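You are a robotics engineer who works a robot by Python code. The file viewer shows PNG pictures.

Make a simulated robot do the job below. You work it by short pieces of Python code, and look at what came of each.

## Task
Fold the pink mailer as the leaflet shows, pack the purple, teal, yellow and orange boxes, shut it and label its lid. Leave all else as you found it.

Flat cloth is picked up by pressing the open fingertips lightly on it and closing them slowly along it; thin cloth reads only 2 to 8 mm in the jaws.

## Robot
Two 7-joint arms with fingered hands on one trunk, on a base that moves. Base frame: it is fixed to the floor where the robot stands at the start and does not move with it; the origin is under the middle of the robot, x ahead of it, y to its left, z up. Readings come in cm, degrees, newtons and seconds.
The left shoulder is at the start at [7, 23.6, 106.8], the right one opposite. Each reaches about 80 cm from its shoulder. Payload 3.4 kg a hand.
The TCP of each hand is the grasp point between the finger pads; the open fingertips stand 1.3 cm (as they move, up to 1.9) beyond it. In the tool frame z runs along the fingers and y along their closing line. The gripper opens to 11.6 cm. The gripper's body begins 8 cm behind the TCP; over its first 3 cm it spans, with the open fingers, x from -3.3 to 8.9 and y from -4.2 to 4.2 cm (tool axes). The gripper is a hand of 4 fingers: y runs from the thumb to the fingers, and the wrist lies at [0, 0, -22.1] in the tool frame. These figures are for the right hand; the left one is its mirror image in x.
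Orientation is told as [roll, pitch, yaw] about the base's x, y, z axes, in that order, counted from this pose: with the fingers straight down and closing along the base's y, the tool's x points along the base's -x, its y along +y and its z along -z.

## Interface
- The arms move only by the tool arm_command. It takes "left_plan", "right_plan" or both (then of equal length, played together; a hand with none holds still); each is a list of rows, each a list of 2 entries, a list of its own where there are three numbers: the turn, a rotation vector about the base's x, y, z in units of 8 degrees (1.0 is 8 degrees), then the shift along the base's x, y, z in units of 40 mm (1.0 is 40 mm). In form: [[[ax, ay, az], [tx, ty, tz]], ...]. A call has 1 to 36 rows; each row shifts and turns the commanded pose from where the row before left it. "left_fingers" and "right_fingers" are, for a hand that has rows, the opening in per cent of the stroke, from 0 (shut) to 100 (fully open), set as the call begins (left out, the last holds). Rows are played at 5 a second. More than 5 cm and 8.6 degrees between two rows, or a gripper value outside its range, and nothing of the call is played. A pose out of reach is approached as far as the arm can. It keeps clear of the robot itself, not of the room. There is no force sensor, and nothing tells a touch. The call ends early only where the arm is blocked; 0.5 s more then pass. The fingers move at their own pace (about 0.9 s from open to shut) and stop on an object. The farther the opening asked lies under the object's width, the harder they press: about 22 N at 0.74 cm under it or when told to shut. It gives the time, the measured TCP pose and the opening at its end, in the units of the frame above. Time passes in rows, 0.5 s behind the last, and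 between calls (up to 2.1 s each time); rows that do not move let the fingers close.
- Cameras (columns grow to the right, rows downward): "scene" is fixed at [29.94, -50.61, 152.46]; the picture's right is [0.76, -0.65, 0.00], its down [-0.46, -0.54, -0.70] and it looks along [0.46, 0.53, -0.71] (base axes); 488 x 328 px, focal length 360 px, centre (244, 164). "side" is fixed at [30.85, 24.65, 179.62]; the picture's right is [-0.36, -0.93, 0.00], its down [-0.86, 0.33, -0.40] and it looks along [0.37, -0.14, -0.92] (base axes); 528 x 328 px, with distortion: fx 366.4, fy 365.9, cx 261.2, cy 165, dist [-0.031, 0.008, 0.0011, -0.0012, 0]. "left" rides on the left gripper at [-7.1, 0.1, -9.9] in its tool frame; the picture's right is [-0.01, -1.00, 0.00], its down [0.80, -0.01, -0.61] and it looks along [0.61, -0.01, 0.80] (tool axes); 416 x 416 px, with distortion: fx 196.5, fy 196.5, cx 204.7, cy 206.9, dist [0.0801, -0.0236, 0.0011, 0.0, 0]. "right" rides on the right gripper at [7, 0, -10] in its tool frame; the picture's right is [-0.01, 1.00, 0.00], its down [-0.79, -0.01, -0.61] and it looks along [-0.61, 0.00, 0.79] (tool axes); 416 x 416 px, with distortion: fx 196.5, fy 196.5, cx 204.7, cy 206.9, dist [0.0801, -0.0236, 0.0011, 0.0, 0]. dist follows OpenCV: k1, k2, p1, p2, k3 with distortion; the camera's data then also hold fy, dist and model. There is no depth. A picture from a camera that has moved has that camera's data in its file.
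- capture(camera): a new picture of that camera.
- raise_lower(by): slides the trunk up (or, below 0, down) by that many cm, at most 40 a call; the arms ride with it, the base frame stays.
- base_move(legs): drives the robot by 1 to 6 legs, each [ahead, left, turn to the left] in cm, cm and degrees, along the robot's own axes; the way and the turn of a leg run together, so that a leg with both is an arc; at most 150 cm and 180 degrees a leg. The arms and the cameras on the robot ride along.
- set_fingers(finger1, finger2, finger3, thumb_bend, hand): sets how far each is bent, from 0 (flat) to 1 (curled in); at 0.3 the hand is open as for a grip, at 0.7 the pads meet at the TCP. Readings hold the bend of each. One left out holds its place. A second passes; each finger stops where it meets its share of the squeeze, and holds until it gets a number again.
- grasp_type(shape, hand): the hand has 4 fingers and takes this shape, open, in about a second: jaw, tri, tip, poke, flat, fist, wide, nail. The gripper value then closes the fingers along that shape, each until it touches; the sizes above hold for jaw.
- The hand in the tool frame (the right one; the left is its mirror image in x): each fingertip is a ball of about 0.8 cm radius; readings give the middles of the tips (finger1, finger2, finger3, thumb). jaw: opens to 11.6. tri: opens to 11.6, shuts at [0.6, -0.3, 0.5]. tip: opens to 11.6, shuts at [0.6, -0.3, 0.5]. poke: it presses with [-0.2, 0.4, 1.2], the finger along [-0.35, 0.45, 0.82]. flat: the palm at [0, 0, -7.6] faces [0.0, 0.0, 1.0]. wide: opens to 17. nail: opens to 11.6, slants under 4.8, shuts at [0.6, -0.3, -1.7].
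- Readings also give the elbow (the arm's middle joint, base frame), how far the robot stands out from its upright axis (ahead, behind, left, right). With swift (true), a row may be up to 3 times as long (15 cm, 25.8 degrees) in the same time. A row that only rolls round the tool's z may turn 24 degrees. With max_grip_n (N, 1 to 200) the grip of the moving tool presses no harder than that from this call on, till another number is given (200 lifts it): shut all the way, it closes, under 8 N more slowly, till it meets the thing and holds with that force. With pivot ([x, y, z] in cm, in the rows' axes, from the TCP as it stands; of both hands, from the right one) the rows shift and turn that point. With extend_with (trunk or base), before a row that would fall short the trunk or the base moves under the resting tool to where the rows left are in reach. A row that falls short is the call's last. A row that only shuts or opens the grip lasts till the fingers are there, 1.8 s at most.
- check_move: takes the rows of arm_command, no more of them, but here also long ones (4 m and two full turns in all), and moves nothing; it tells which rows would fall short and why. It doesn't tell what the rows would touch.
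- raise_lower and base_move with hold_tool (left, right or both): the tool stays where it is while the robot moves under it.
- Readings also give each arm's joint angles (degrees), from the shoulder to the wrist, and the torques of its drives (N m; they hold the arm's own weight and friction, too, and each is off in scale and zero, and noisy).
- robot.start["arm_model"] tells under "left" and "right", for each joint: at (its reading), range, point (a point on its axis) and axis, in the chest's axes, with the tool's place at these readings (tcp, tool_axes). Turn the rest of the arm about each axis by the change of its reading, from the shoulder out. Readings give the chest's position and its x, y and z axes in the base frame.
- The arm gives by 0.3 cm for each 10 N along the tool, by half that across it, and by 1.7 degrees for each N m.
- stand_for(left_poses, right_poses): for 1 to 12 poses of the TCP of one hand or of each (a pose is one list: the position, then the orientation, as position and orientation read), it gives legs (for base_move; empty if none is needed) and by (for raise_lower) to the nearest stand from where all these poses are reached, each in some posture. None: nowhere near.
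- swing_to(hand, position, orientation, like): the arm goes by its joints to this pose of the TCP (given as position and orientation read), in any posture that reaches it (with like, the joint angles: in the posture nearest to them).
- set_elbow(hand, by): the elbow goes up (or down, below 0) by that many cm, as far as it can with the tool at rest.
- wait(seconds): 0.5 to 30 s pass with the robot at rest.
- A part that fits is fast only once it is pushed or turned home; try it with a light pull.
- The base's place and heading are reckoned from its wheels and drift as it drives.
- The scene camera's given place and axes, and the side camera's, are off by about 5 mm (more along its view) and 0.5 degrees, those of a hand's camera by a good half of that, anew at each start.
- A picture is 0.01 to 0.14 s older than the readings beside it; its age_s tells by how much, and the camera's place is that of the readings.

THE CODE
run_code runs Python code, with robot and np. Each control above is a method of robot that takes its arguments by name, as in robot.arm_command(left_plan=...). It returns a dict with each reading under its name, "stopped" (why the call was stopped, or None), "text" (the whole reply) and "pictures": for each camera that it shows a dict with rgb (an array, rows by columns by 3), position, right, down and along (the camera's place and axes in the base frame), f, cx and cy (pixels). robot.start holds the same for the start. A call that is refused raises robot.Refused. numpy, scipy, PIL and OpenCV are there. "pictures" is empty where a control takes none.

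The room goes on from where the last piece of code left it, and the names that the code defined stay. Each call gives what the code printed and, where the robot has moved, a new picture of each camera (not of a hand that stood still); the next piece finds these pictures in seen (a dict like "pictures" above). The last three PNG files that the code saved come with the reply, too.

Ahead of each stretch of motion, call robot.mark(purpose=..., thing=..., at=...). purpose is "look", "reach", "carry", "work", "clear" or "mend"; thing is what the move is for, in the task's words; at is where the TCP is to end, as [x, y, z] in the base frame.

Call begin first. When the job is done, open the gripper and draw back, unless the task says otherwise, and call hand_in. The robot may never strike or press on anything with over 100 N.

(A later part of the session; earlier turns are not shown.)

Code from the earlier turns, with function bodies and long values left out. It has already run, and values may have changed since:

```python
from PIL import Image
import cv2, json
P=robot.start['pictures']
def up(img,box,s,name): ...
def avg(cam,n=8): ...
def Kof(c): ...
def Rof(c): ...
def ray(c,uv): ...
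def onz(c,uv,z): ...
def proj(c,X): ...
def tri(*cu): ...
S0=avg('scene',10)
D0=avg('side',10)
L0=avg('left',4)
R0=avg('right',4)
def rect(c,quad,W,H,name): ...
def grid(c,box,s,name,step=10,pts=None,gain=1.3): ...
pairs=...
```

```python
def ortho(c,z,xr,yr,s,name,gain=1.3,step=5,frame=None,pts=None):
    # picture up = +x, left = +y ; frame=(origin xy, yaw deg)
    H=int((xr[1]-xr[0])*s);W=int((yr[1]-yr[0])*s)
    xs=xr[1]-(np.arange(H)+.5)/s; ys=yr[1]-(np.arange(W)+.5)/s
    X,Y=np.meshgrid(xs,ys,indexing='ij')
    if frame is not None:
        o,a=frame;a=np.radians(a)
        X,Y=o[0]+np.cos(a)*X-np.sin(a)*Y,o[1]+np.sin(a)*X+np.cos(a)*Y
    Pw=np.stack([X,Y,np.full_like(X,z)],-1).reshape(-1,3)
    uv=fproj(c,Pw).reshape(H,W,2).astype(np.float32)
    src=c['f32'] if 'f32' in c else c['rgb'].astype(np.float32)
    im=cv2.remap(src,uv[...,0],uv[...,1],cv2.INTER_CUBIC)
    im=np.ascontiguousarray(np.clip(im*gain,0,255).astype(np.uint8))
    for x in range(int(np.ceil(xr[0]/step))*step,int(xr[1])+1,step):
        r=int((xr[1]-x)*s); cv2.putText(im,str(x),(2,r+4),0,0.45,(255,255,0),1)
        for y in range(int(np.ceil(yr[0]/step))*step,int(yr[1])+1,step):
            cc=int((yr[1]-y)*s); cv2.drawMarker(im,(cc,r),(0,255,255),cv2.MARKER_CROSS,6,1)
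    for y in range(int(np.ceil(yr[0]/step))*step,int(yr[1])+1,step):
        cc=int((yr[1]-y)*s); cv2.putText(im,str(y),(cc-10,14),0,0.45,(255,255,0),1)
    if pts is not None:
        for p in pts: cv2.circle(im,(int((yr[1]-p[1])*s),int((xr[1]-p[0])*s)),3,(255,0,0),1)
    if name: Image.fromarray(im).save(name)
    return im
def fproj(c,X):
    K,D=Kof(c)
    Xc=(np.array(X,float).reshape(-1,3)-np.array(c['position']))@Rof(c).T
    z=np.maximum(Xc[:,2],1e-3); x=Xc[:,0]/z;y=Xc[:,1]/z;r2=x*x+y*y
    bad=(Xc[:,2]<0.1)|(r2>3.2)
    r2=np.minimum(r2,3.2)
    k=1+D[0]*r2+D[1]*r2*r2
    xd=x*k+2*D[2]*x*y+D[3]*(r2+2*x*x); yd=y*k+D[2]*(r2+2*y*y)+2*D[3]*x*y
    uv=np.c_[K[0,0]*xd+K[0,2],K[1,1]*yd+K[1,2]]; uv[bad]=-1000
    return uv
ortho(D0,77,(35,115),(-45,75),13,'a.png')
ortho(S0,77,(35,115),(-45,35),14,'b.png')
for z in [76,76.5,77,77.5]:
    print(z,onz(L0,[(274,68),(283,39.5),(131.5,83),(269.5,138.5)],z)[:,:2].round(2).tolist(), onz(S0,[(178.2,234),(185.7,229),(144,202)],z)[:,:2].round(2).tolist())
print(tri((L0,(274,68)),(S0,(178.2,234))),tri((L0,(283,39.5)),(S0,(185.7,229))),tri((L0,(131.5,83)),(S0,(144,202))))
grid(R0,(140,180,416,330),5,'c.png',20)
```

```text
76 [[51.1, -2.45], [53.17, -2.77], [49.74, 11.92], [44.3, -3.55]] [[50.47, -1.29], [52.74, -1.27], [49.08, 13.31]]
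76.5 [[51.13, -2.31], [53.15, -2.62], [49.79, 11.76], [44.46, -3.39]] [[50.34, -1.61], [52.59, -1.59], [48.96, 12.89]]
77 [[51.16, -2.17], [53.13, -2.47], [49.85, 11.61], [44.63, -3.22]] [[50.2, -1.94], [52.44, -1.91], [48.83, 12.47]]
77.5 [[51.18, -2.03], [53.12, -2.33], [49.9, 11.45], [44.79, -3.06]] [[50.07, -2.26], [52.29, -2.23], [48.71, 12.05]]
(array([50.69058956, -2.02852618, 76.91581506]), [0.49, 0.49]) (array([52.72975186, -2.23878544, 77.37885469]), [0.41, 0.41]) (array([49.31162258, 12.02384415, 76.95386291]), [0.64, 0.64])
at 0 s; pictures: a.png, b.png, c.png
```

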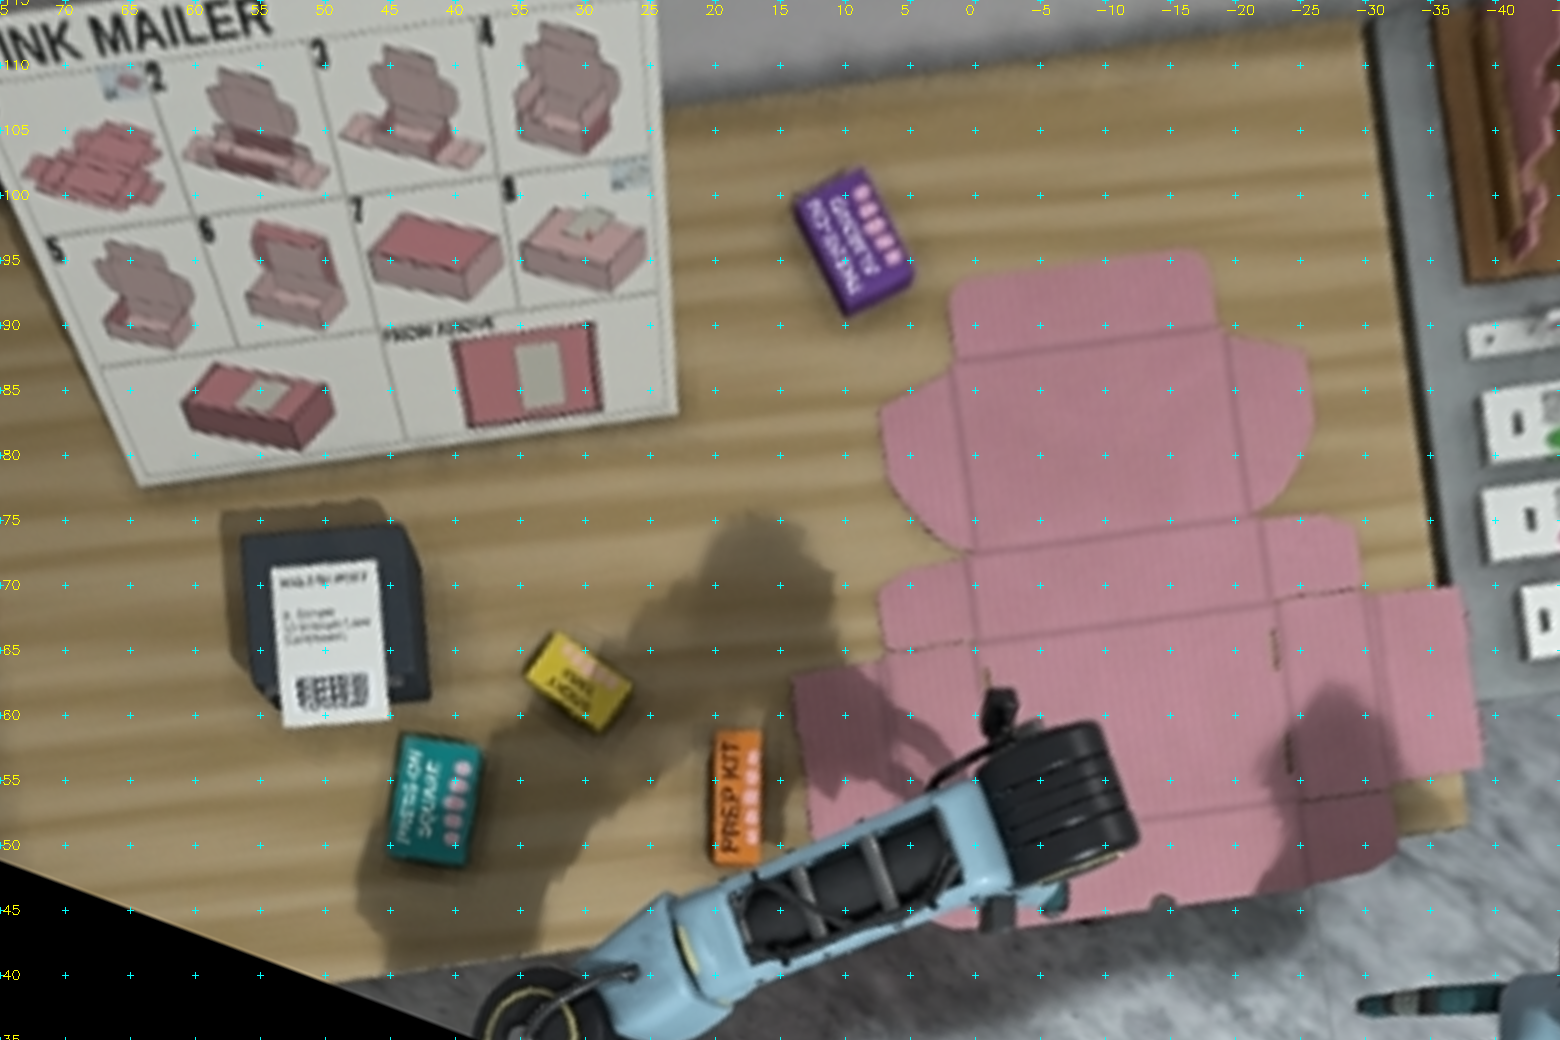

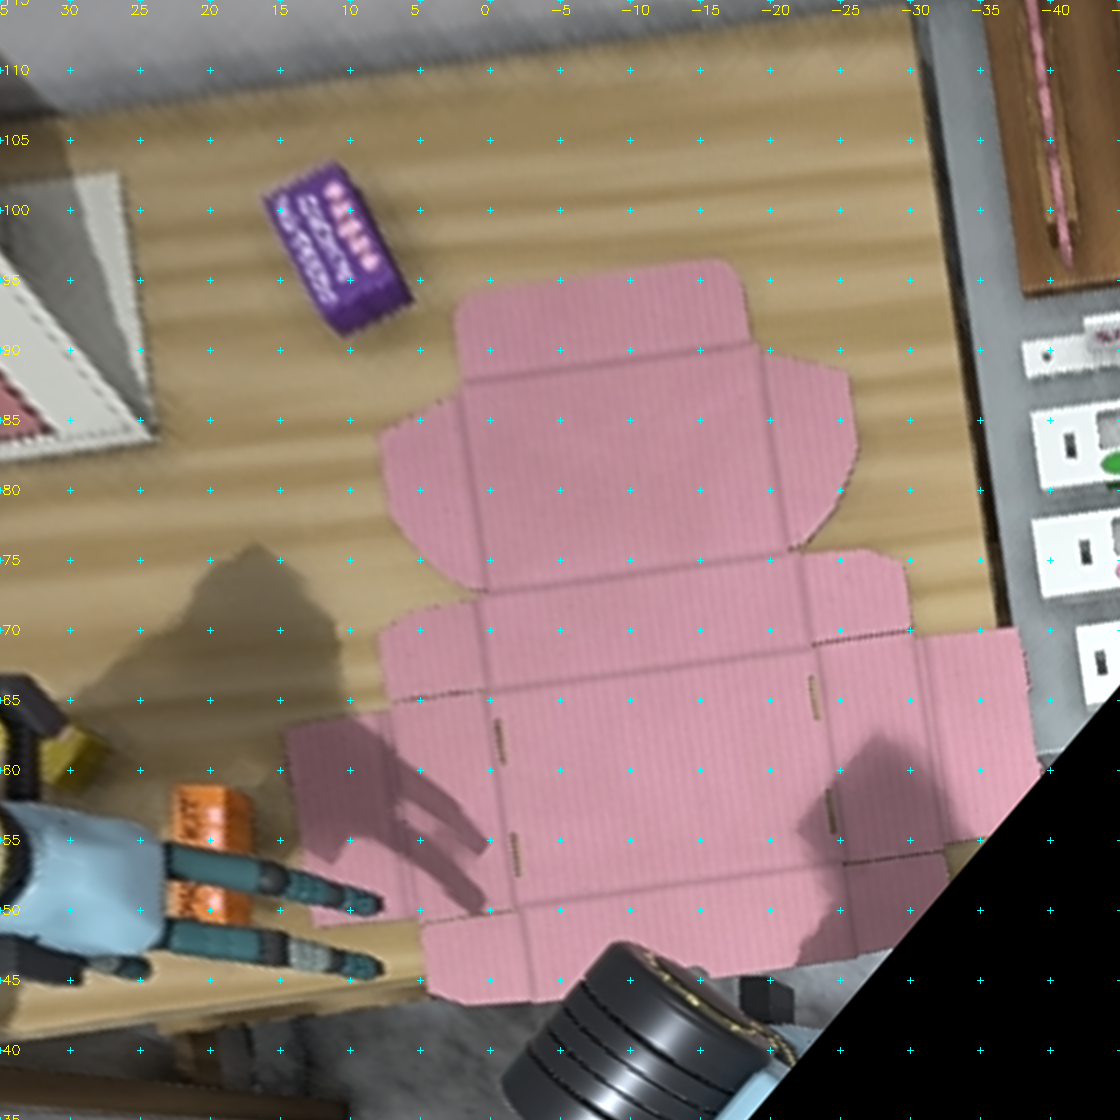

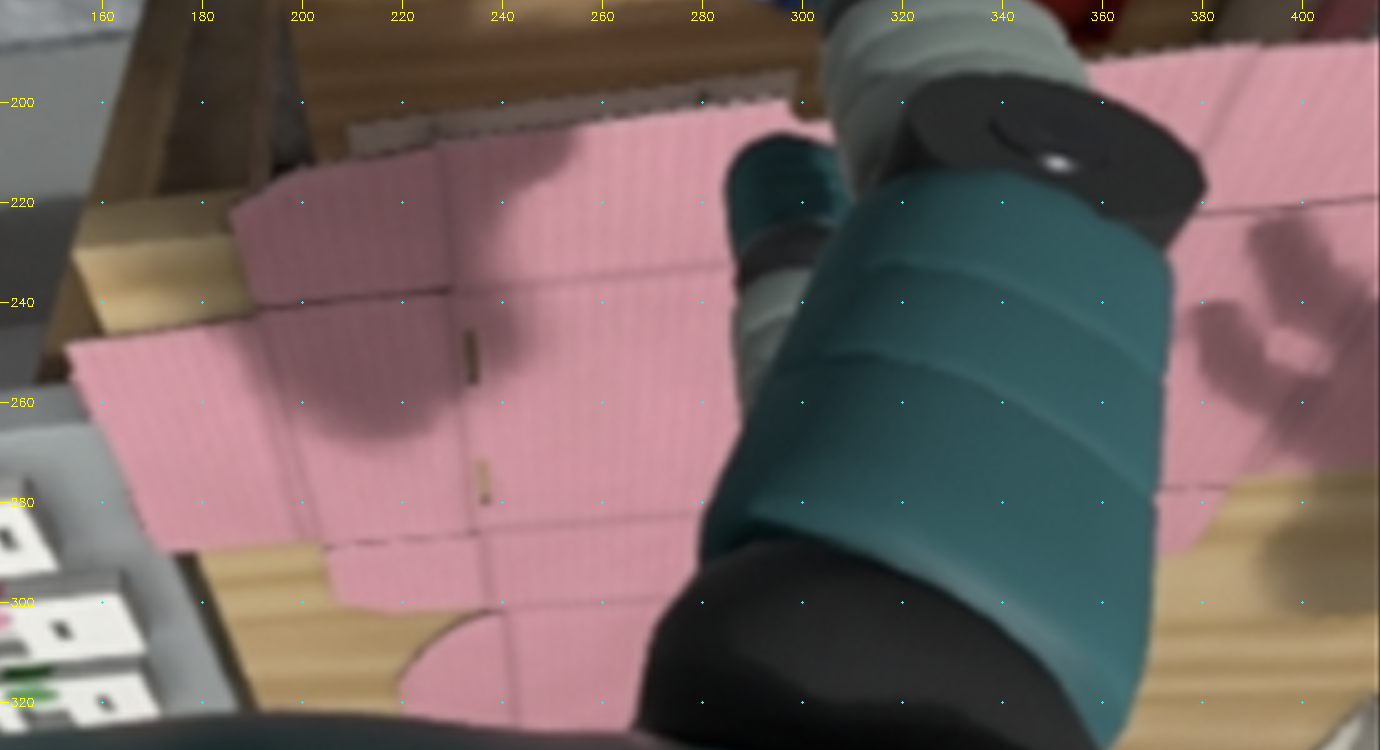

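```python
fr=((59.5,-12.6),7.4)
ortho(D0,77,(-17,39),(-29,29),22,'a.png',frame=fr,step=2,gain=1.2)
ortho(S0,77,(-17,39),(-29,29),22,'b.png',frame=fr,step=2,gain=1.2)
a=ortho(L0,77,(-17,2),(-5,32),36,None,frame=fr,step=1,gain=1.2)
b=ortho(R0,77,(-17,12),(-30,7),36,None,frame=fr,step=1,gain=1.2)
Image.fromarray(np.vstack([a,b])).save('c.png')
```

```text
at 0 s; pictures: a.png, b.png, c.png
```

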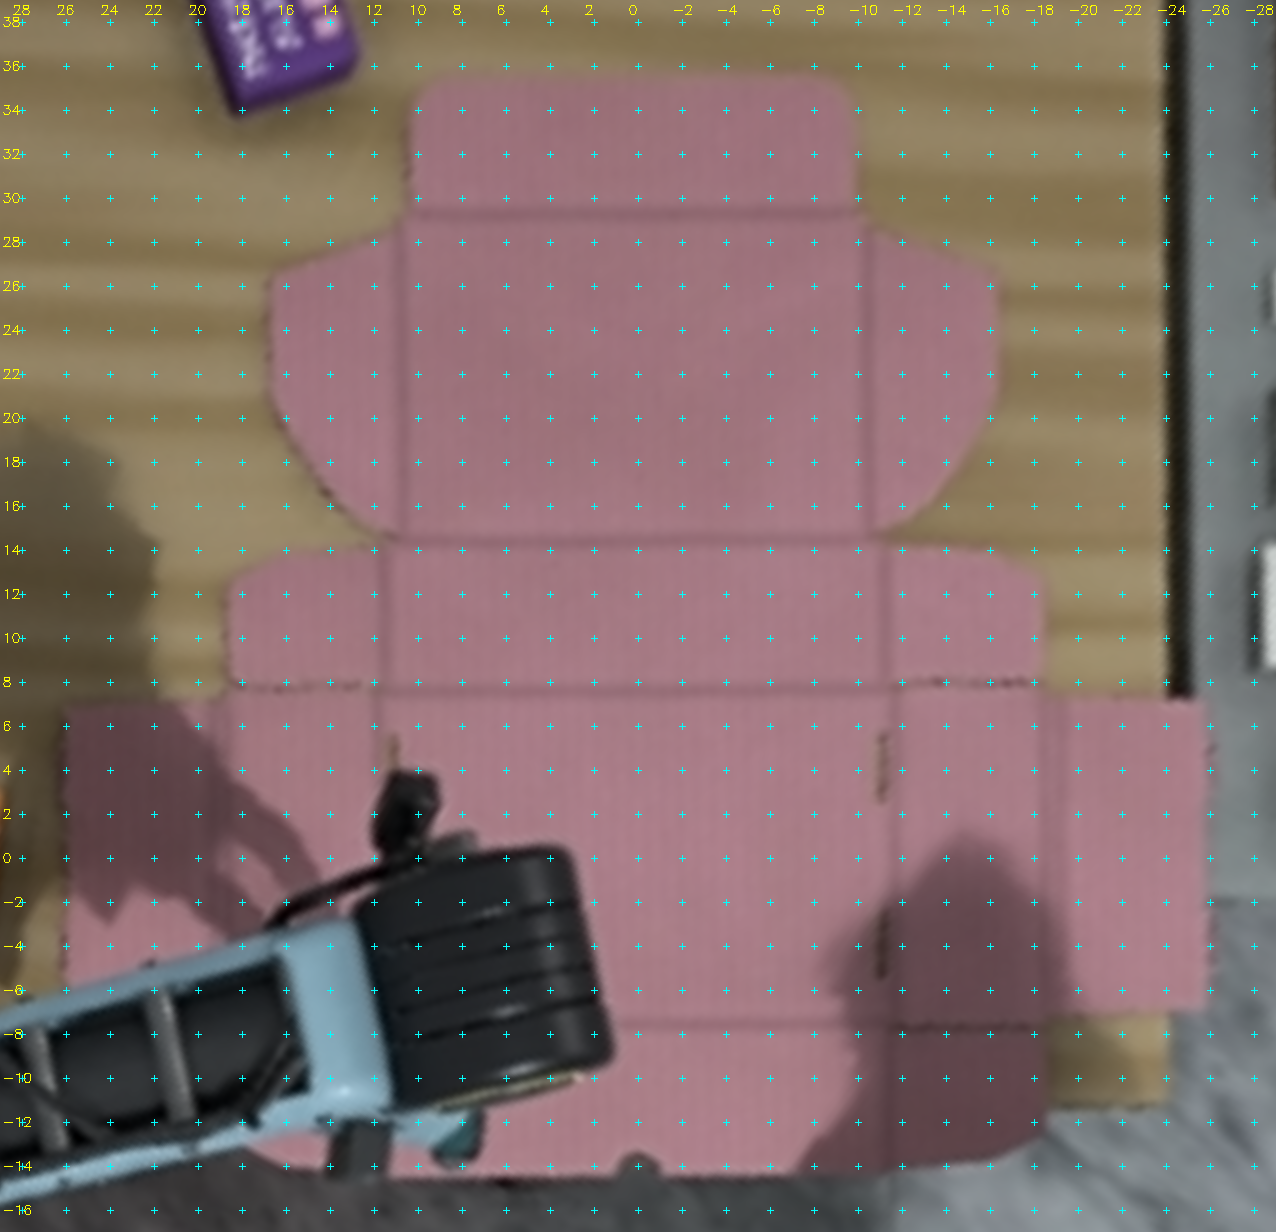

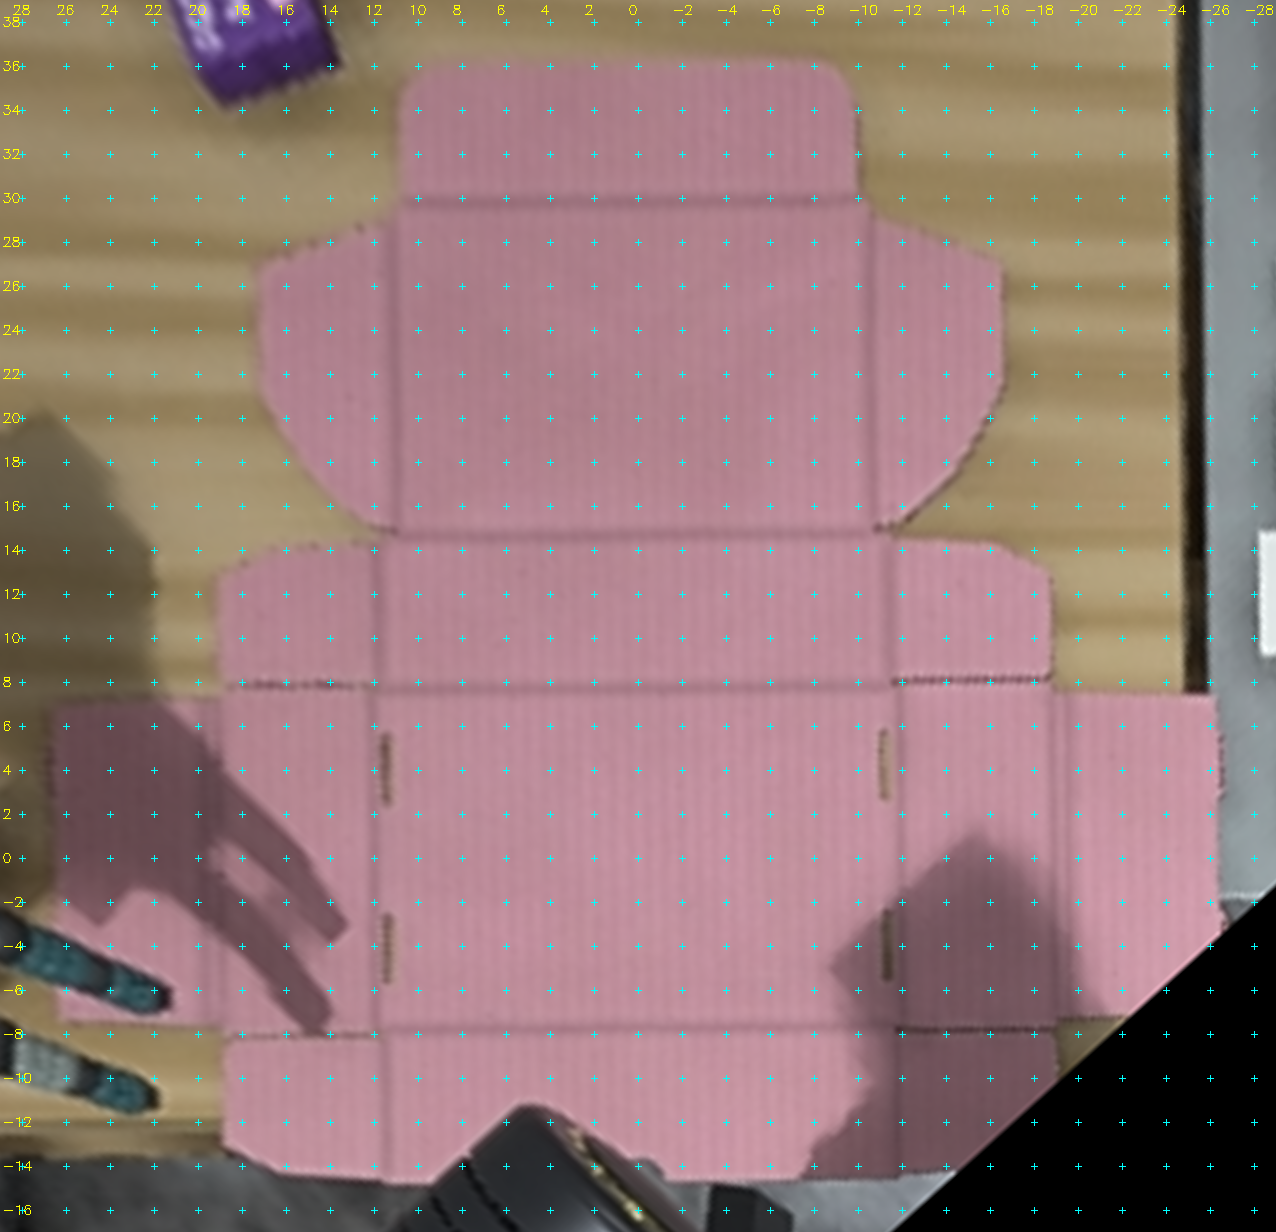

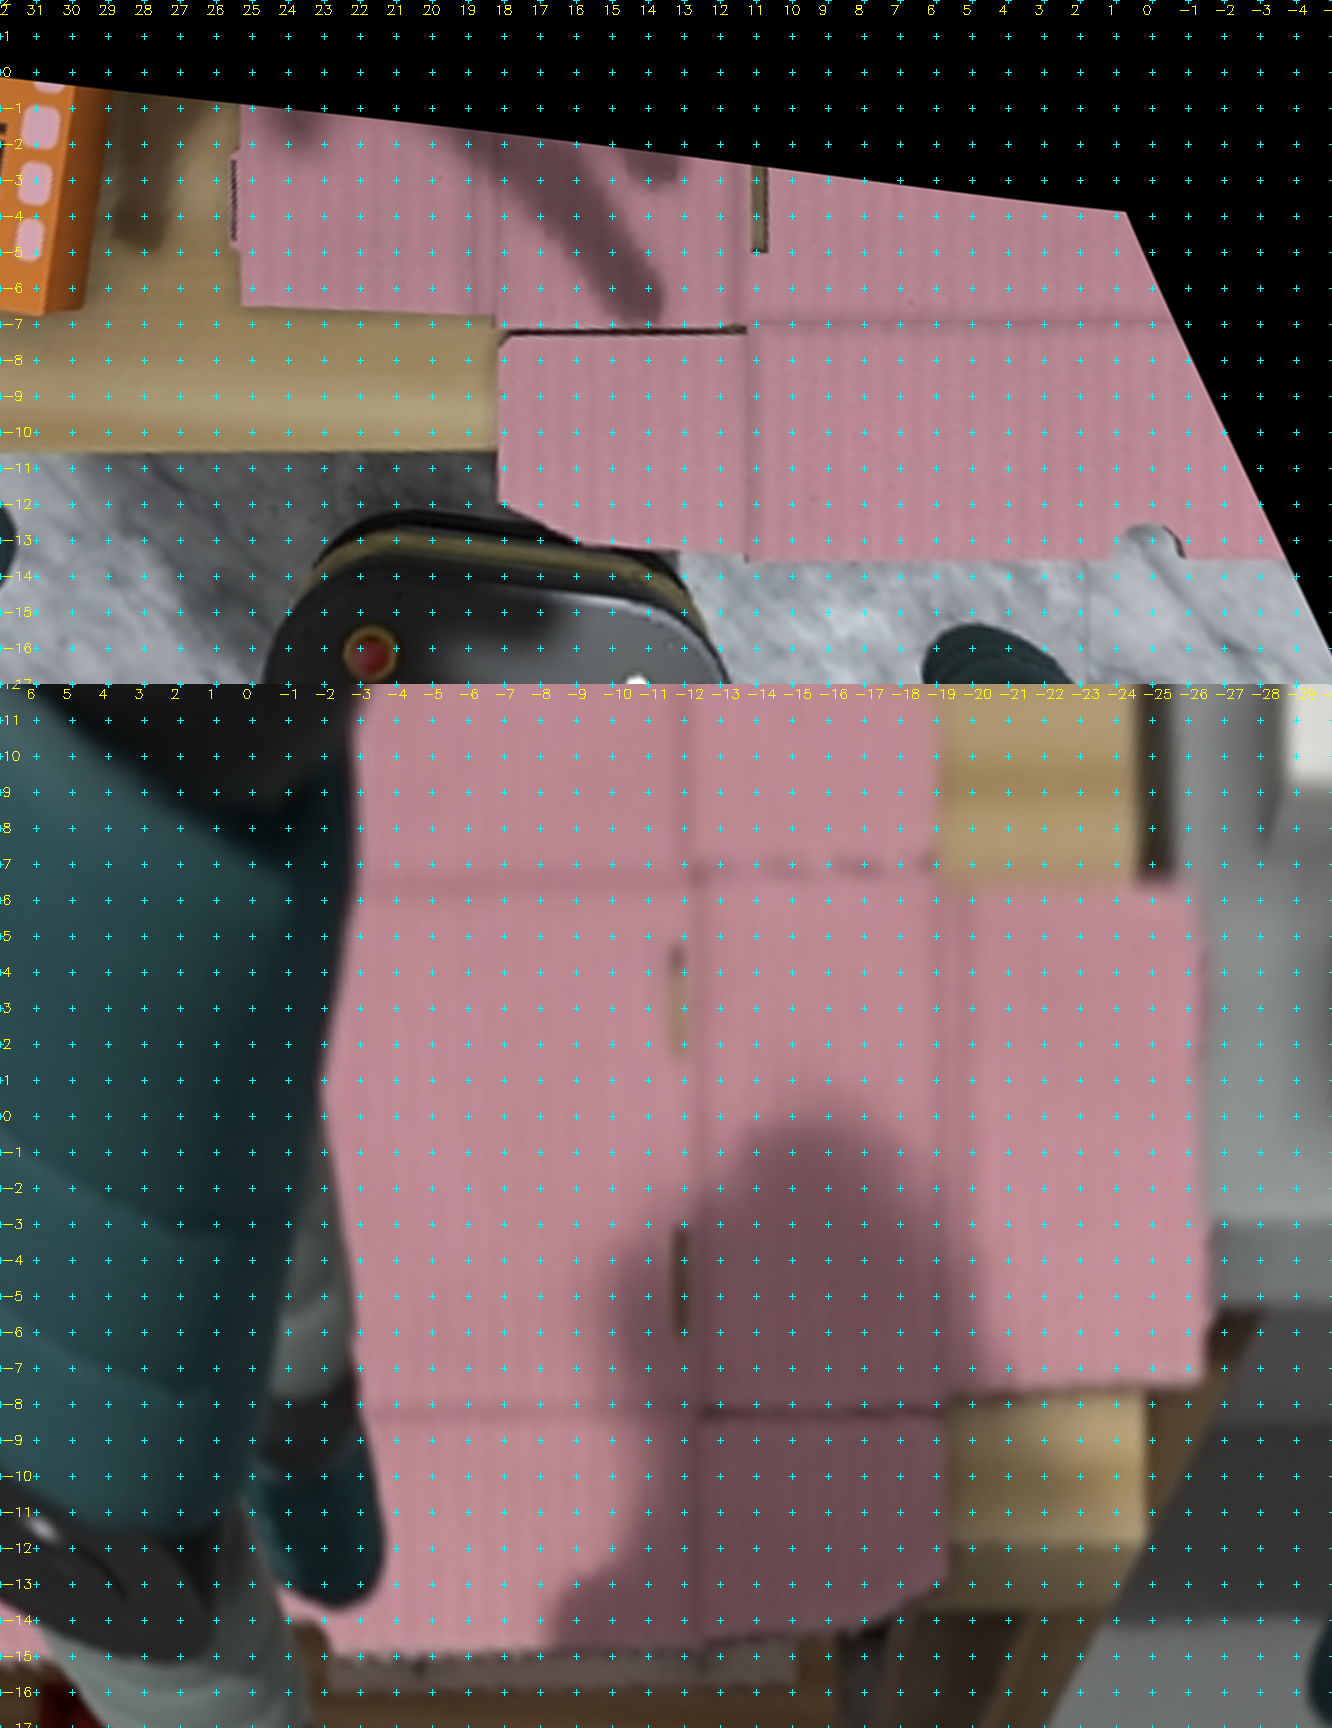

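```python
from scipy.spatial.transform import Rotation as Rot
from scipy.optimize import least_squares
from scipy.ndimage import map_coordinates, gaussian_filter1d
def Rz(a): return Rot.from_euler('z',a,degrees=True).as_matrix()
def b2w(p,fr,z):
    p=np.array(p,float).reshape(-1,2); o,a=fr
    return np.c_[p@Rz(a)[:2,:2].T+np.array(o),np.full(len(p),z)]
def samp(c,X):
    uv=fproj(c,X); return np.stack([map_coordinates(c['f32'][...,k],[uv[:,1],uv[:,0]],order=3,mode='nearest') for k in range(3)],-1)
def find(c,axis,val,t,kind,w=0.5,hl=0.8):
    # line: coordinate[axis]=val ; t along the other axis
    ds=np.arange(-w-.3,w+.3,0.02); ts=t+np.linspace(-hl,hl,15)
    A,T=np.meshgrid(val+ds,ts,indexing='ij')
    p=np.stack([A,T] if axis==0 else [T,A],-1).reshape(-1,2)
    col=samp(c,b2w(p,fr,77)).reshape(len(ds),len(ts),3).mean(1)
    m=np.abs(ds)<=w
    if kind=='r':
        g=gaussian_filter1d(col.sum(1),8,order=2); i=np.argmax(np.where(m,g,-1e9))
    else:
        pk=(col[:,0]+0.5*col[:,2]-1.5*col[:,1]); g=np.abs(gaussian_filter1d(pk,5,order=1)); i=np.argmax(np.where(m,g,-1e9))
    q=[val+ds[i],t] if axis==0 else [t,val+ds[i]]
    return q
cams={'D':D0,'S':S0,'L':L0,'R':R0}
obs=[]
def add(k,axis,name,sign,val,ts,kind,w=0.4):
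    for t in ts:
        q=find(cams[k],axis,val,t,kind,w); uv=fproj(cams[k],b2w(q,fr,77))[0]
        obs.append((k,axis,name,sign,uv,q))
# side
add('D',0,'a',1,7.6,[-9,-5,0,5,9],'r'); add('D',0,'a',-1,-7.5,[-8,-4,-1],'r')
add('D',0,'lid0',1,14.45,[-9,-4,4,9],'r'); add('D',0,'lid1',1,29.3,[-8,-3,3,8],'r'); add('D',0,'tuck',1,35.6,[-6,0,6],'e')
add('D',0,'fw',-1,-14.45,[-5,-3,3],'e')
add('D',1,'b',1,11.7,[6.5],'r',0.3); add('D',1,'b',-1,-11.75,[6.7,1.5],'r',0.3)
add('D',1,'e',1,11.5,[9.5,12.5],'r'); add('D',1,'e',-1,-11.2,[9.5,12.5],'r')
add('D',1,'d',1,10.8,[17,22,27],'r'); add('D',1,'d',-1,-10.5,[17,22,27],'r')
add('D',1,'in',-1,-25.9,[6.4,0,-1],'e'); add('D',1,'ear',1,18.8,[9.5,11.5],'e'); add('D',1,'ear',-1,-18.5,[9.5,11.5],'e')
add('D',1,'dust',1,16.9,[23,25],'e'); add('D',1,'dust',-1,-16.5,[23,25],'e')
# scene
add('S',0,'a',1,7.75,[-9,-5,0,5,9],'r'); add('S',0,'a',-1,-7.65,[-7,-4,0,4,9],'r')
add('S',0,'lid0',1,14.7,[-9,-4,4,9],'r'); add('S',0,'lid1',1,29.8,[-8,-3,3,8],'r'); add('S',0,'tuck',1,36.2,[-6,0,6],'e')
add('S',0,'fw',-1,-14.65,[-2.3,10.5],'e')
add('S',1,'b',1,12,[6.7,0,-6.6],'r',0.3); add('S',1,'b',-1,-11.85,[6.8,1.7],'r',0.3)
add('S',1,'e',1,11.8,[9.5,12.5],'r'); add('S',1,'e',-1,-11.4,[9.5,12.5],'r'); add('S',1,'e',1,11.4,[-9.5,-13],'r'); add('S',1,'e',-1,-11.6,[-9.5,-13],'r')
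add('S',1,'d',1,11.05,[17,22,27],'r'); add('S',1,'d',-1,-10.65,[17,22,27],'r')
add('S',1,'in',-1,-26.3,[6.5,0,-1],'e'); add('S',1,'ear',1,19.1,[9.5,11.5],'e'); add('S',1,'ear',-1,-18.8,[9.5,11.5],'e'); add('S',1,'ear',1,18.85,[-9.5,-11.5],'e')
add('S',1,'dust',1,17.2,[23,25],'e'); add('S',1,'dust',-1,-16.6,[23,25],'e')
# left
add('L',0,'a',-1,-6.92,[1,4,7,10],'r'); add('L',0,'fw',-1,-13.55,[-2,2,5,10],'e')
add('L',1,'b',1,11.45,[-4,-6],'r',0.25); add('L',1,'e',1,11.1,[-8.5,-12],'r'); add('L',1,'ear',1,18.2,[-8.6,-9.6],'e'); add('L',1,'in',1,25.3,[-1.8,-5.7],'e')
# right
add('R',0,'a',-1,-8.25,[-5,-8],'r'); add('R',0,'a',1,6.5,[-5,-8,-11],'r'); add('R',0,'fw',-1,-14.95,[-4,-7],'e')
add('R',1,'b',-1,-12.35,[1,5.6],'r',0.3); add('R',1,'e',-1,-11.9,[8.5,11],'r'); add('R',1,'e',-1,-12.1,[-10,-13],'r'); add('R',1,'in',-1,-26.3,[0,-6.5],'e'); add('R',1,'ear',-1,-19.1,[8.5,11],'e')
names=['a','b','e','d','lid0','lid1','tuck','fw','in','ear','dust']; v0=[7.6,11.7,11.4,10.7,14.5,29.4,35.8,14.5,26,18.6,16.7]
def corr(c,d):
    c=dict(c); R=Rof(c); dR=Rot.from_rotvec(np.radians(d[3:6])).as_matrix()
    R2=dR@R; c['position']=np.array(c['position'])+d[:3]@R; c['right'],c['down'],c['along']=R2
    return c
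def res(x,verbose=False):
    cs={k:corr(cams[k],x[6*i:6*i+6]) for i,k in enumerate('DSLR')}
    ox,oy,a,z=x[24:28]; pr=dict(zip(names,x[28:])); r=[]
    for k,axis,name,sign,uv,q in obs:
        X=onz(cs[k],uv,z)[0]; p=(X[:2]-[ox,oy])@Rz(a)[:2,:2]
        r.append((p[axis]-sign*pr[name])/{'D':.06,'S':.05,'L':.025,'R':.06}[k])
    for i,k in enumerate('DSLR'):
        s=1 if i<2 else 0.6
        r+=list(x[6*i:6*i+6]/(s*np.array([.4,.4,.7,.4,.4,.4])))
    return np.array(r)
sol=least_squares(res,np.r_[np.zeros(24),59.5,-12.6,7.4,77,v0],loss='soft_l1')
x=sol.x; print(x[:24].reshape(4,6).round(2)); print(x[24:28].round(2), dict(zip(names,x[28:].round(2))))
r=res(x); print(np.std(r[:len(obs)]),[(obs[i][:4],round(r[i],1)) for i in range(len(obs)) if abs(r[i])>2])
print(np.sqrt(np.diag(np.linalg.inv(sol.jac.T@sol.jac)))[24:29].round(2))
CC={'side':x[0:6],'scene':x[6:12],'left':x[12:18],'right':x[18:24]}
```

```text
[[ 0.04 -0.09 -0.31 -0.14  0.07  0.25]
 [ 0.34  0.03  1.12  0.41 -0.33  0.05]
 [ 0.02  0.08  0.03  0.03 -0.02  0.07]
 [ 0.07 -0.05 -0.03  0.14 -0.03 -0.4 ]]
[ 60.2  -13.1    7.86  76.02] {'a': np.float64(7.7), 'b': np.float64(11.92), 'e': np.float64(11.54), 'd': np.float64(10.76), 'lid0': np.float64(14.62), 'lid1': np.float64(29.71), 'tuck': np.float64(36.12), 'fw': np.float64(14.63), 'in': np.float64(26.3), 'ear': np.float64(18.86), 'dust': np.float64(16.8)}
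0.5969641955172408 []
[0.24 0.19 0.19 0.28 0.05]
at 0 s; pictures: none, as the robot has not moved
```

```python
def cc(c,name): return corr(c,CC[name])
S0c=cc(S0,'scene');D0c=cc(D0,'side');L0c=cc(L0,'left');R0c=cc(R0,'right')
a=grid(D0,(95,185,275,295),8,'a.png')
b=grid(S0,(80,70,180,200),8,None); c=grid(S0,(255,108,305,150),12,None); d=grid(D0,(210,82,260,124),12,None)
W=np.zeros((1040,1400,3),np.uint8); W[:,:800]=b; W[:504,800:]=c; W[520:1024,800:]=d; Image.fromarray(W).save('b.png')
grid(R0,(0,90,416,340),3.6,'c.png',20,gain=1.6)
print(tri((S0c,(1192/3-.33,718/3-.33)),(D0c,(1112/3-.33,235/3-.33))), tri((S0c,(1223/3-.33,692/3-.33)),(D0c,(1099/3-.33,209/3-.33))), tri((S0c,(1263/3-.33,520/3-.33)),(D0c,(962/3-.33,103/3-.33))))
```

```text
(array([ 90.56206192, -38.44047234,  76.35525562]), [0.1, 0.1]) (array([ 94.43364188, -38.71574399,  76.51837106]), [0.01, 0.01]) (array([114.85919113, -30.48535906,  76.31921138]), [0.02, 0.02])
at 0 s; pictures: a.png, b.png, c.png
```

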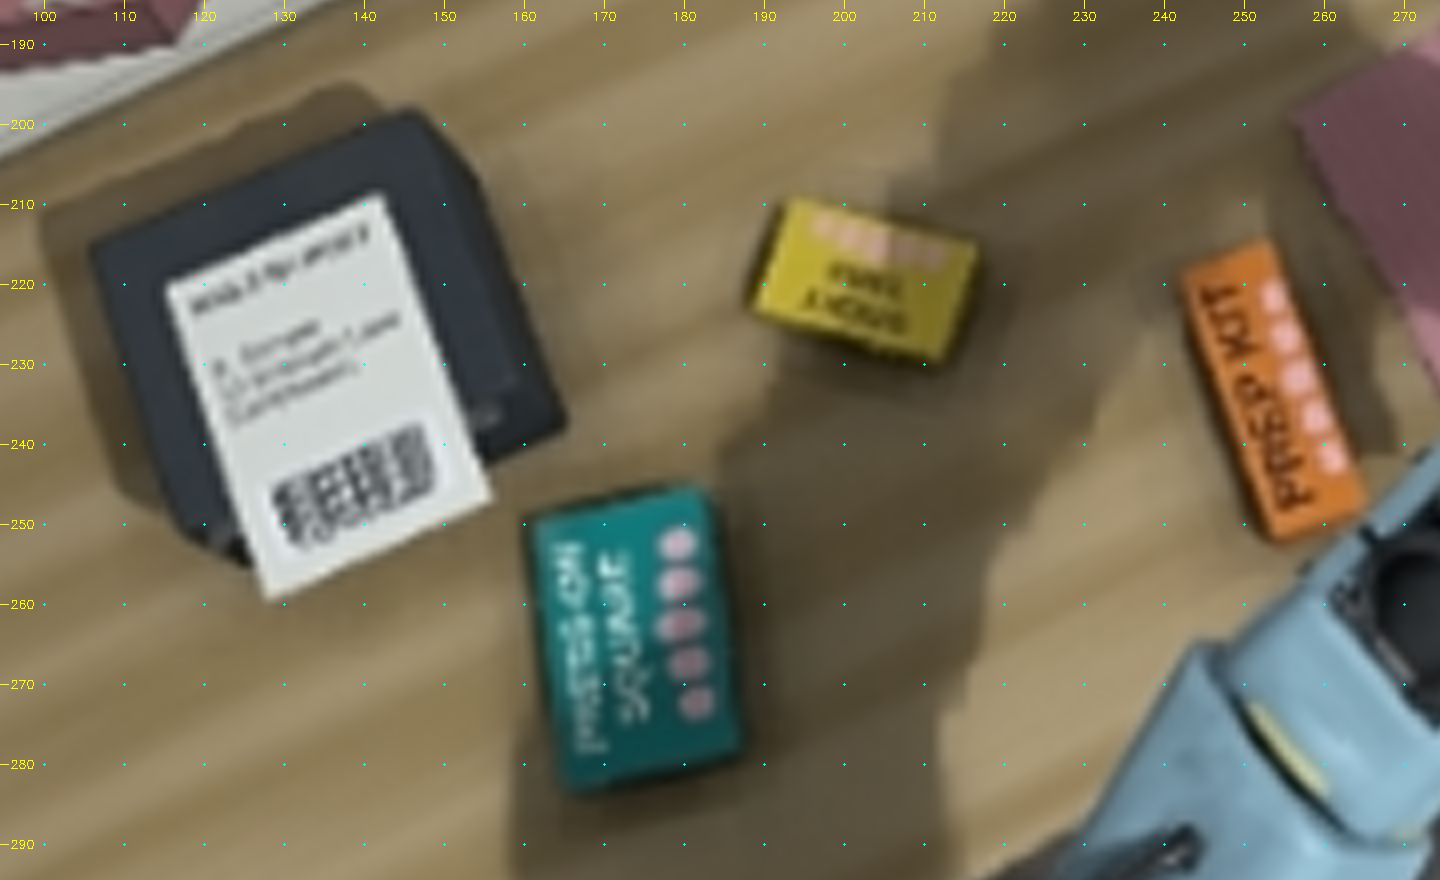

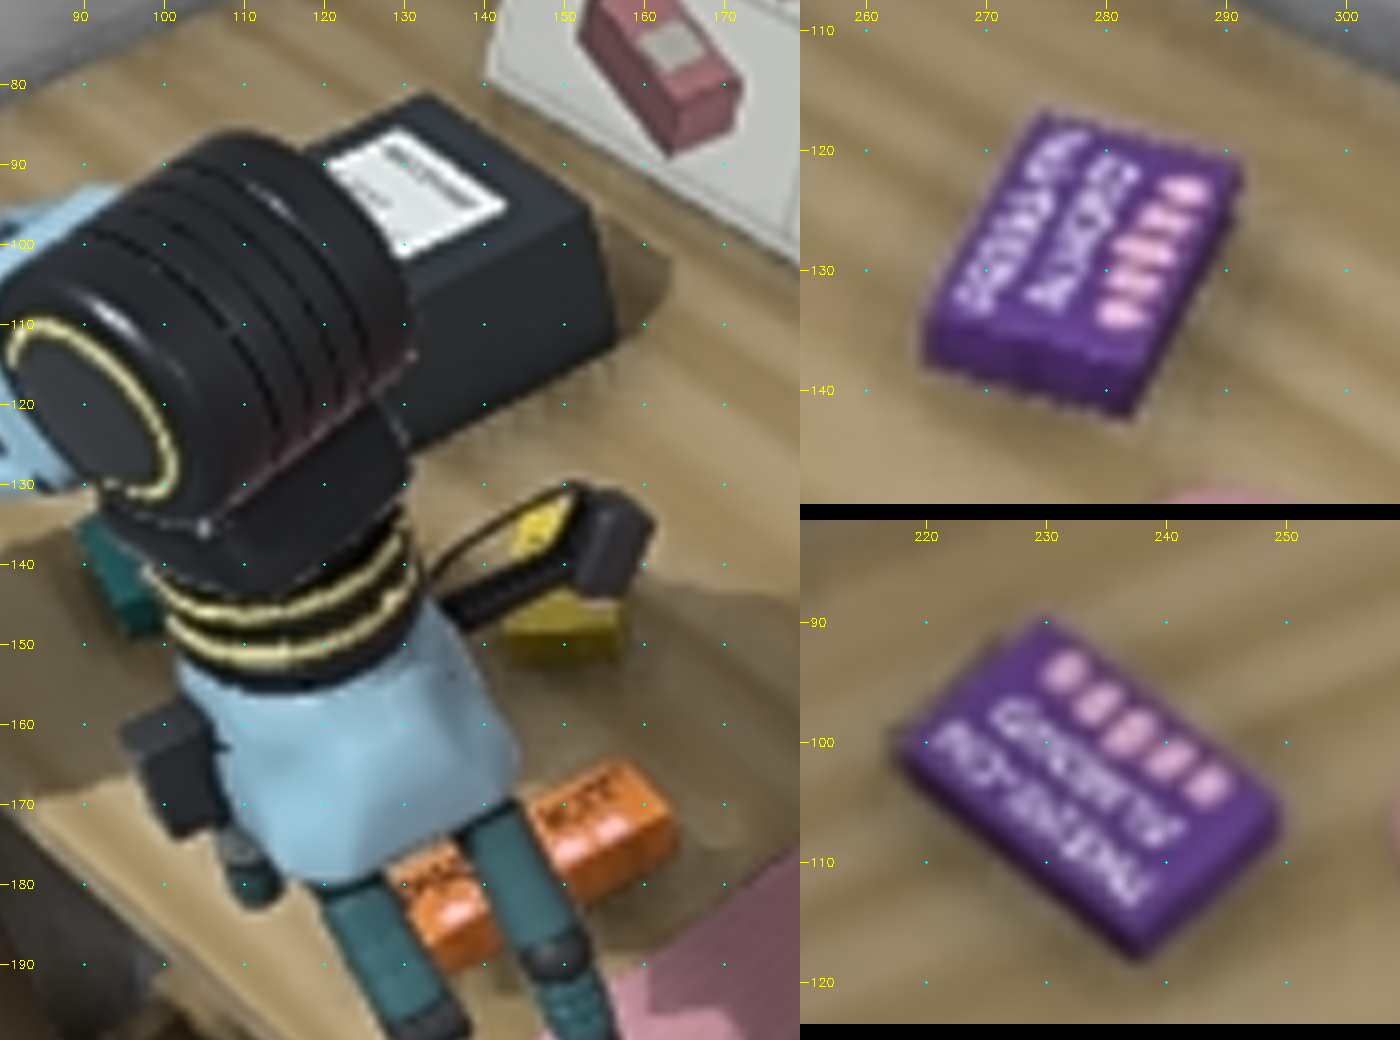

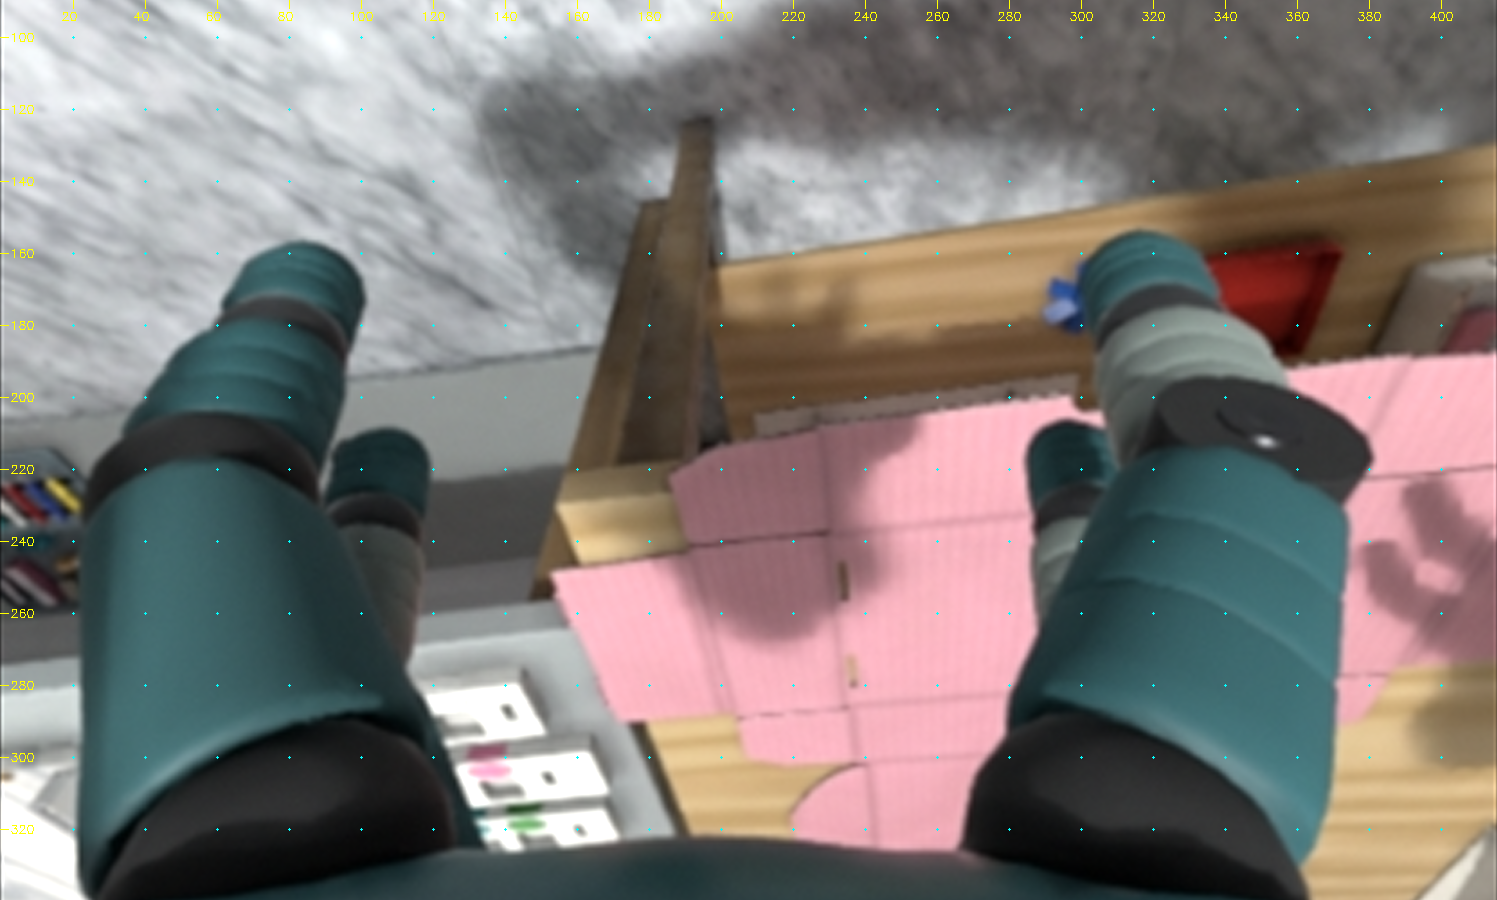

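```python
ZT=76.0; FR0=((60.2,-13.1),7.86)
def w2b(X,fr=FR0):
    X=np.array(X,float).reshape(-1,3); return np.c_[(X[:,:2]-fr[0])@Rz(fr[1])[:2,:2],X[:,2]-ZT]
np.set_printoptions(suppress=True,precision=2,linewidth=160)
print('purple',[w2b(tri((S0c,a),(D0c,b))[0]) for a,b in [((274.5,116.5),(217.5,100.3)),((291.5,121),(229.5,89.5)),((282,137.5),(249,104.8)),((264.7,133.8),(237,115.8))]])
print('label',[w2b(tri((S0c,a),(D0c,b))[0]) for a,b in [((129,85.3),(115,219.8)),((143,95),(142.3,208.5))]])
print('printer',[w2b(tri((S0c,a),(D0c,b))[0]) for a,b in [((133,81),(105.5,215.3)),((153.5,96),(146.3,197.8))]])
print('orange',[w2b(tri((S0c,a),(D0c,b))[0]) for a,b in [((157.3,164.5),(242,218.3)),((163.5,171),(253,214.3))]], w2b(tri((L0c,(41.5,91)),(D0c,(253.7,252.5)))[0]),w2b(tri((L0c,(78.5,93.5)),(D0c,(265.3,248.3)))[0]), w2b(onz(L0c,(87.5,89.5),75.8)))
print('base front',tri((L0c,(213,137)),(D0c,(338,313))), onz(L0c,[(213,137),(213,152)],10),onz(L0c,[(213,137),(213,152)],25))
print('leg foot',w2b(onz(R0c,[(190,123),(197,122)],0)))
for z in (20,30,40): print('shelf',z,w2b(onz(R0c,[(198,164),(410,131)],z)))
print('table edge',w2b(onz(L0c,[(5,142),(200,119.5)],75.8)),w2b(onz(R0c,[(154.5,229),(187,226)],75.8)))
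AM=robot.start['arm_model']
R0T=np.diag([-1.,1,-1])
def rpy2R(o): return Rot.from_euler('xyz',o,degrees=True).as_matrix()@R0T
def R2rpy(R): return Rot.from_matrix(R@R0T).as_euler('xyz',degrees=True)
def _rot(a,t):
    K=np.array([[0,-a[2],a[1]],[a[2],0,-a[0]],[-a[1],a[0],0]]); return np.eye(3)+np.sin(t)*K+(1-np.cos(t))*K@K
for h in AM:
    m=AM[h]; m['_ax']=np.array(m['axis'])/np.linalg.norm(m['axis'],axis=1,keepdims=True); m['_pt']=np.array(m['point']); m['_rg']=np.array(m['range']); m['_R']=Rot.from_matrix(np.array(m['tool_axes']).T).as_matrix()
def fk(h,q):
    m=AM[h]; R=np.eye(3); t=np.zeros(3); pts=[];axs=[]
    for i in range(7):
        p=m['_pt'][i]; pts.append(R@p+t); axs.append(R@m['_ax'][i])
        Ri=_rot(m['_ax'][i],np.radians(q[i]-m['at'][i])); t=t+R@(p-Ri@p); R=R@Ri
    return R@np.array(m['tcp'])+t,R@m['_R'],np.array(pts),np.array(axs)
def ik(h,p,R,q0,it=120,wc=0.02):
    m=AM[h]; q=np.array(q0,float); lo,hi=m['_rg'].T; mid=(lo+hi)/2; half=(hi-lo)/2
    for k in range(it):
        P,Rc,pts,axs=fk(h,q); e=np.r_[p-P,20*Rot.from_matrix(R@Rc.T).as_rotvec()]
        J=np.vstack([np.cross(axs,P-pts).T,20*axs.T])
        Ji=J.T@np.linalg.inv(J@J.T+4*np.eye(6))
        g=-((q-mid)/half)**7*wc*10 if k<it-15 else np.zeros(7)
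        dq=Ji@e+(np.eye(7)-np.linalg.pinv(J)@J)@g
        dq*=min(1,0.3/(np.abs(dq).max()+1e-9)); q=np.clip(q+np.degrees(dq),lo+1,hi-1)
        if np.abs(dq).max()<2e-4: break
    P,Rc,pts,axs=fk(h,q); err=np.linalg.norm(np.r_[p-P,20*Rot.from_matrix(R@Rc.T).as_rotvec()])
    return q,err,pts
for h in AM:
    pts=AM[h]['_pt']; print(h,np.linalg.norm(pts[3]-pts[1]),np.linalg.norm(pts[5]-pts[3]), fk(h,[0,0,0,2,0,0,0])[:3])
```

```text
purple [array([[42.83, 21.46,  1.66]]), array([[44.88, 16.01,  1.48]]), array([[36.1 , 13.21,  1.84]]), array([[34.34, 18.54,  1.49]])]
label [array([[17.59, 63.65,  7.62]]), array([[17.29, 55.99,  7.38]])]
printer [array([[20.42, 65.65,  7.  ]]), array([[19.91, 54.  ,  6.6 ]])]
orange [array([[ 3.22, 32.79,  1.82]]), array([[ 2.74, 29.47,  1.84]])] [[-6.79 34.43  1.7 ]] [[-7.33 31.06  1.7 ]] [[-7.13 31.06 -0.2 ]]
base front (array([25.53, -2.11, 24.16]), [3.65, 3.65]) [[22.82  0.48 10.  ]
 [15.86  0.21 10.  ]] [[27.72  1.12 25.  ]
 [21.91  0.9  25.  ]]
leg foot [[ -9.25 -22.9  -76.  ]
 [ -9.2  -19.49 -76.  ]]
shelf 20 [[  2.97 -20.66 -56.  ]
 [  2.68  62.02 -56.  ]]
shelf 30 [[ -1.62 -19.63 -46.  ]
 [ -1.88  52.82 -46.  ]]
shelf 40 [[ -6.22 -18.61 -36.  ]
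 [ -6.44  43.61 -36.  ]]
table edge [[-11.31  43.42  -0.2 ]
 [-11.34  19.72  -0.2 ]] [[-11.75 -24.5   -0.2 ]
 [-11.57 -18.78  -0.2 ]]
left 27.50717360980586 30.47987040654865 (array([  8.77,  23.64, -79.9 ]), array([[-0.  ,  1.  ,  0.04],
       [ 1.  ,  0.  , -0.  ],
       [-0.  ,  0.04, -1.  ]]), array([[  6.73,  17.03,   0.01],
       [  6.73,  23.72,   0.  ],
       [  6.75,  23.71,  -8.21],
       [  9.67,  23.69, -27.35],
       [  7.17,  23.68, -37.16],
       [  7.94,  23.66, -57.78],
       [  8.15,  23.65, -63.27]]))
right 27.506410161996783 30.481971721002562 (array([  8.75, -23.58, -79.86]), array([[ 0.  ,  1.  ,  0.04],
       [ 1.  ,  0.  , -0.  ],
       [-0.  ,  0.04, -1.  ]]), array([[  6.73, -16.8 ,   0.04],
       [  6.73, -23.49,   0.05],
       [  6.75, -23.5 ,  -8.17],
       [  9.67, -23.52, -27.3 ],
       [  7.17, -23.53, -37.11],
       [  7.94, -23.56, -57.73],
       [  8.13, -23.56, -63.23]]))
at 0 s; pictures: none, as the robot has not moved
```

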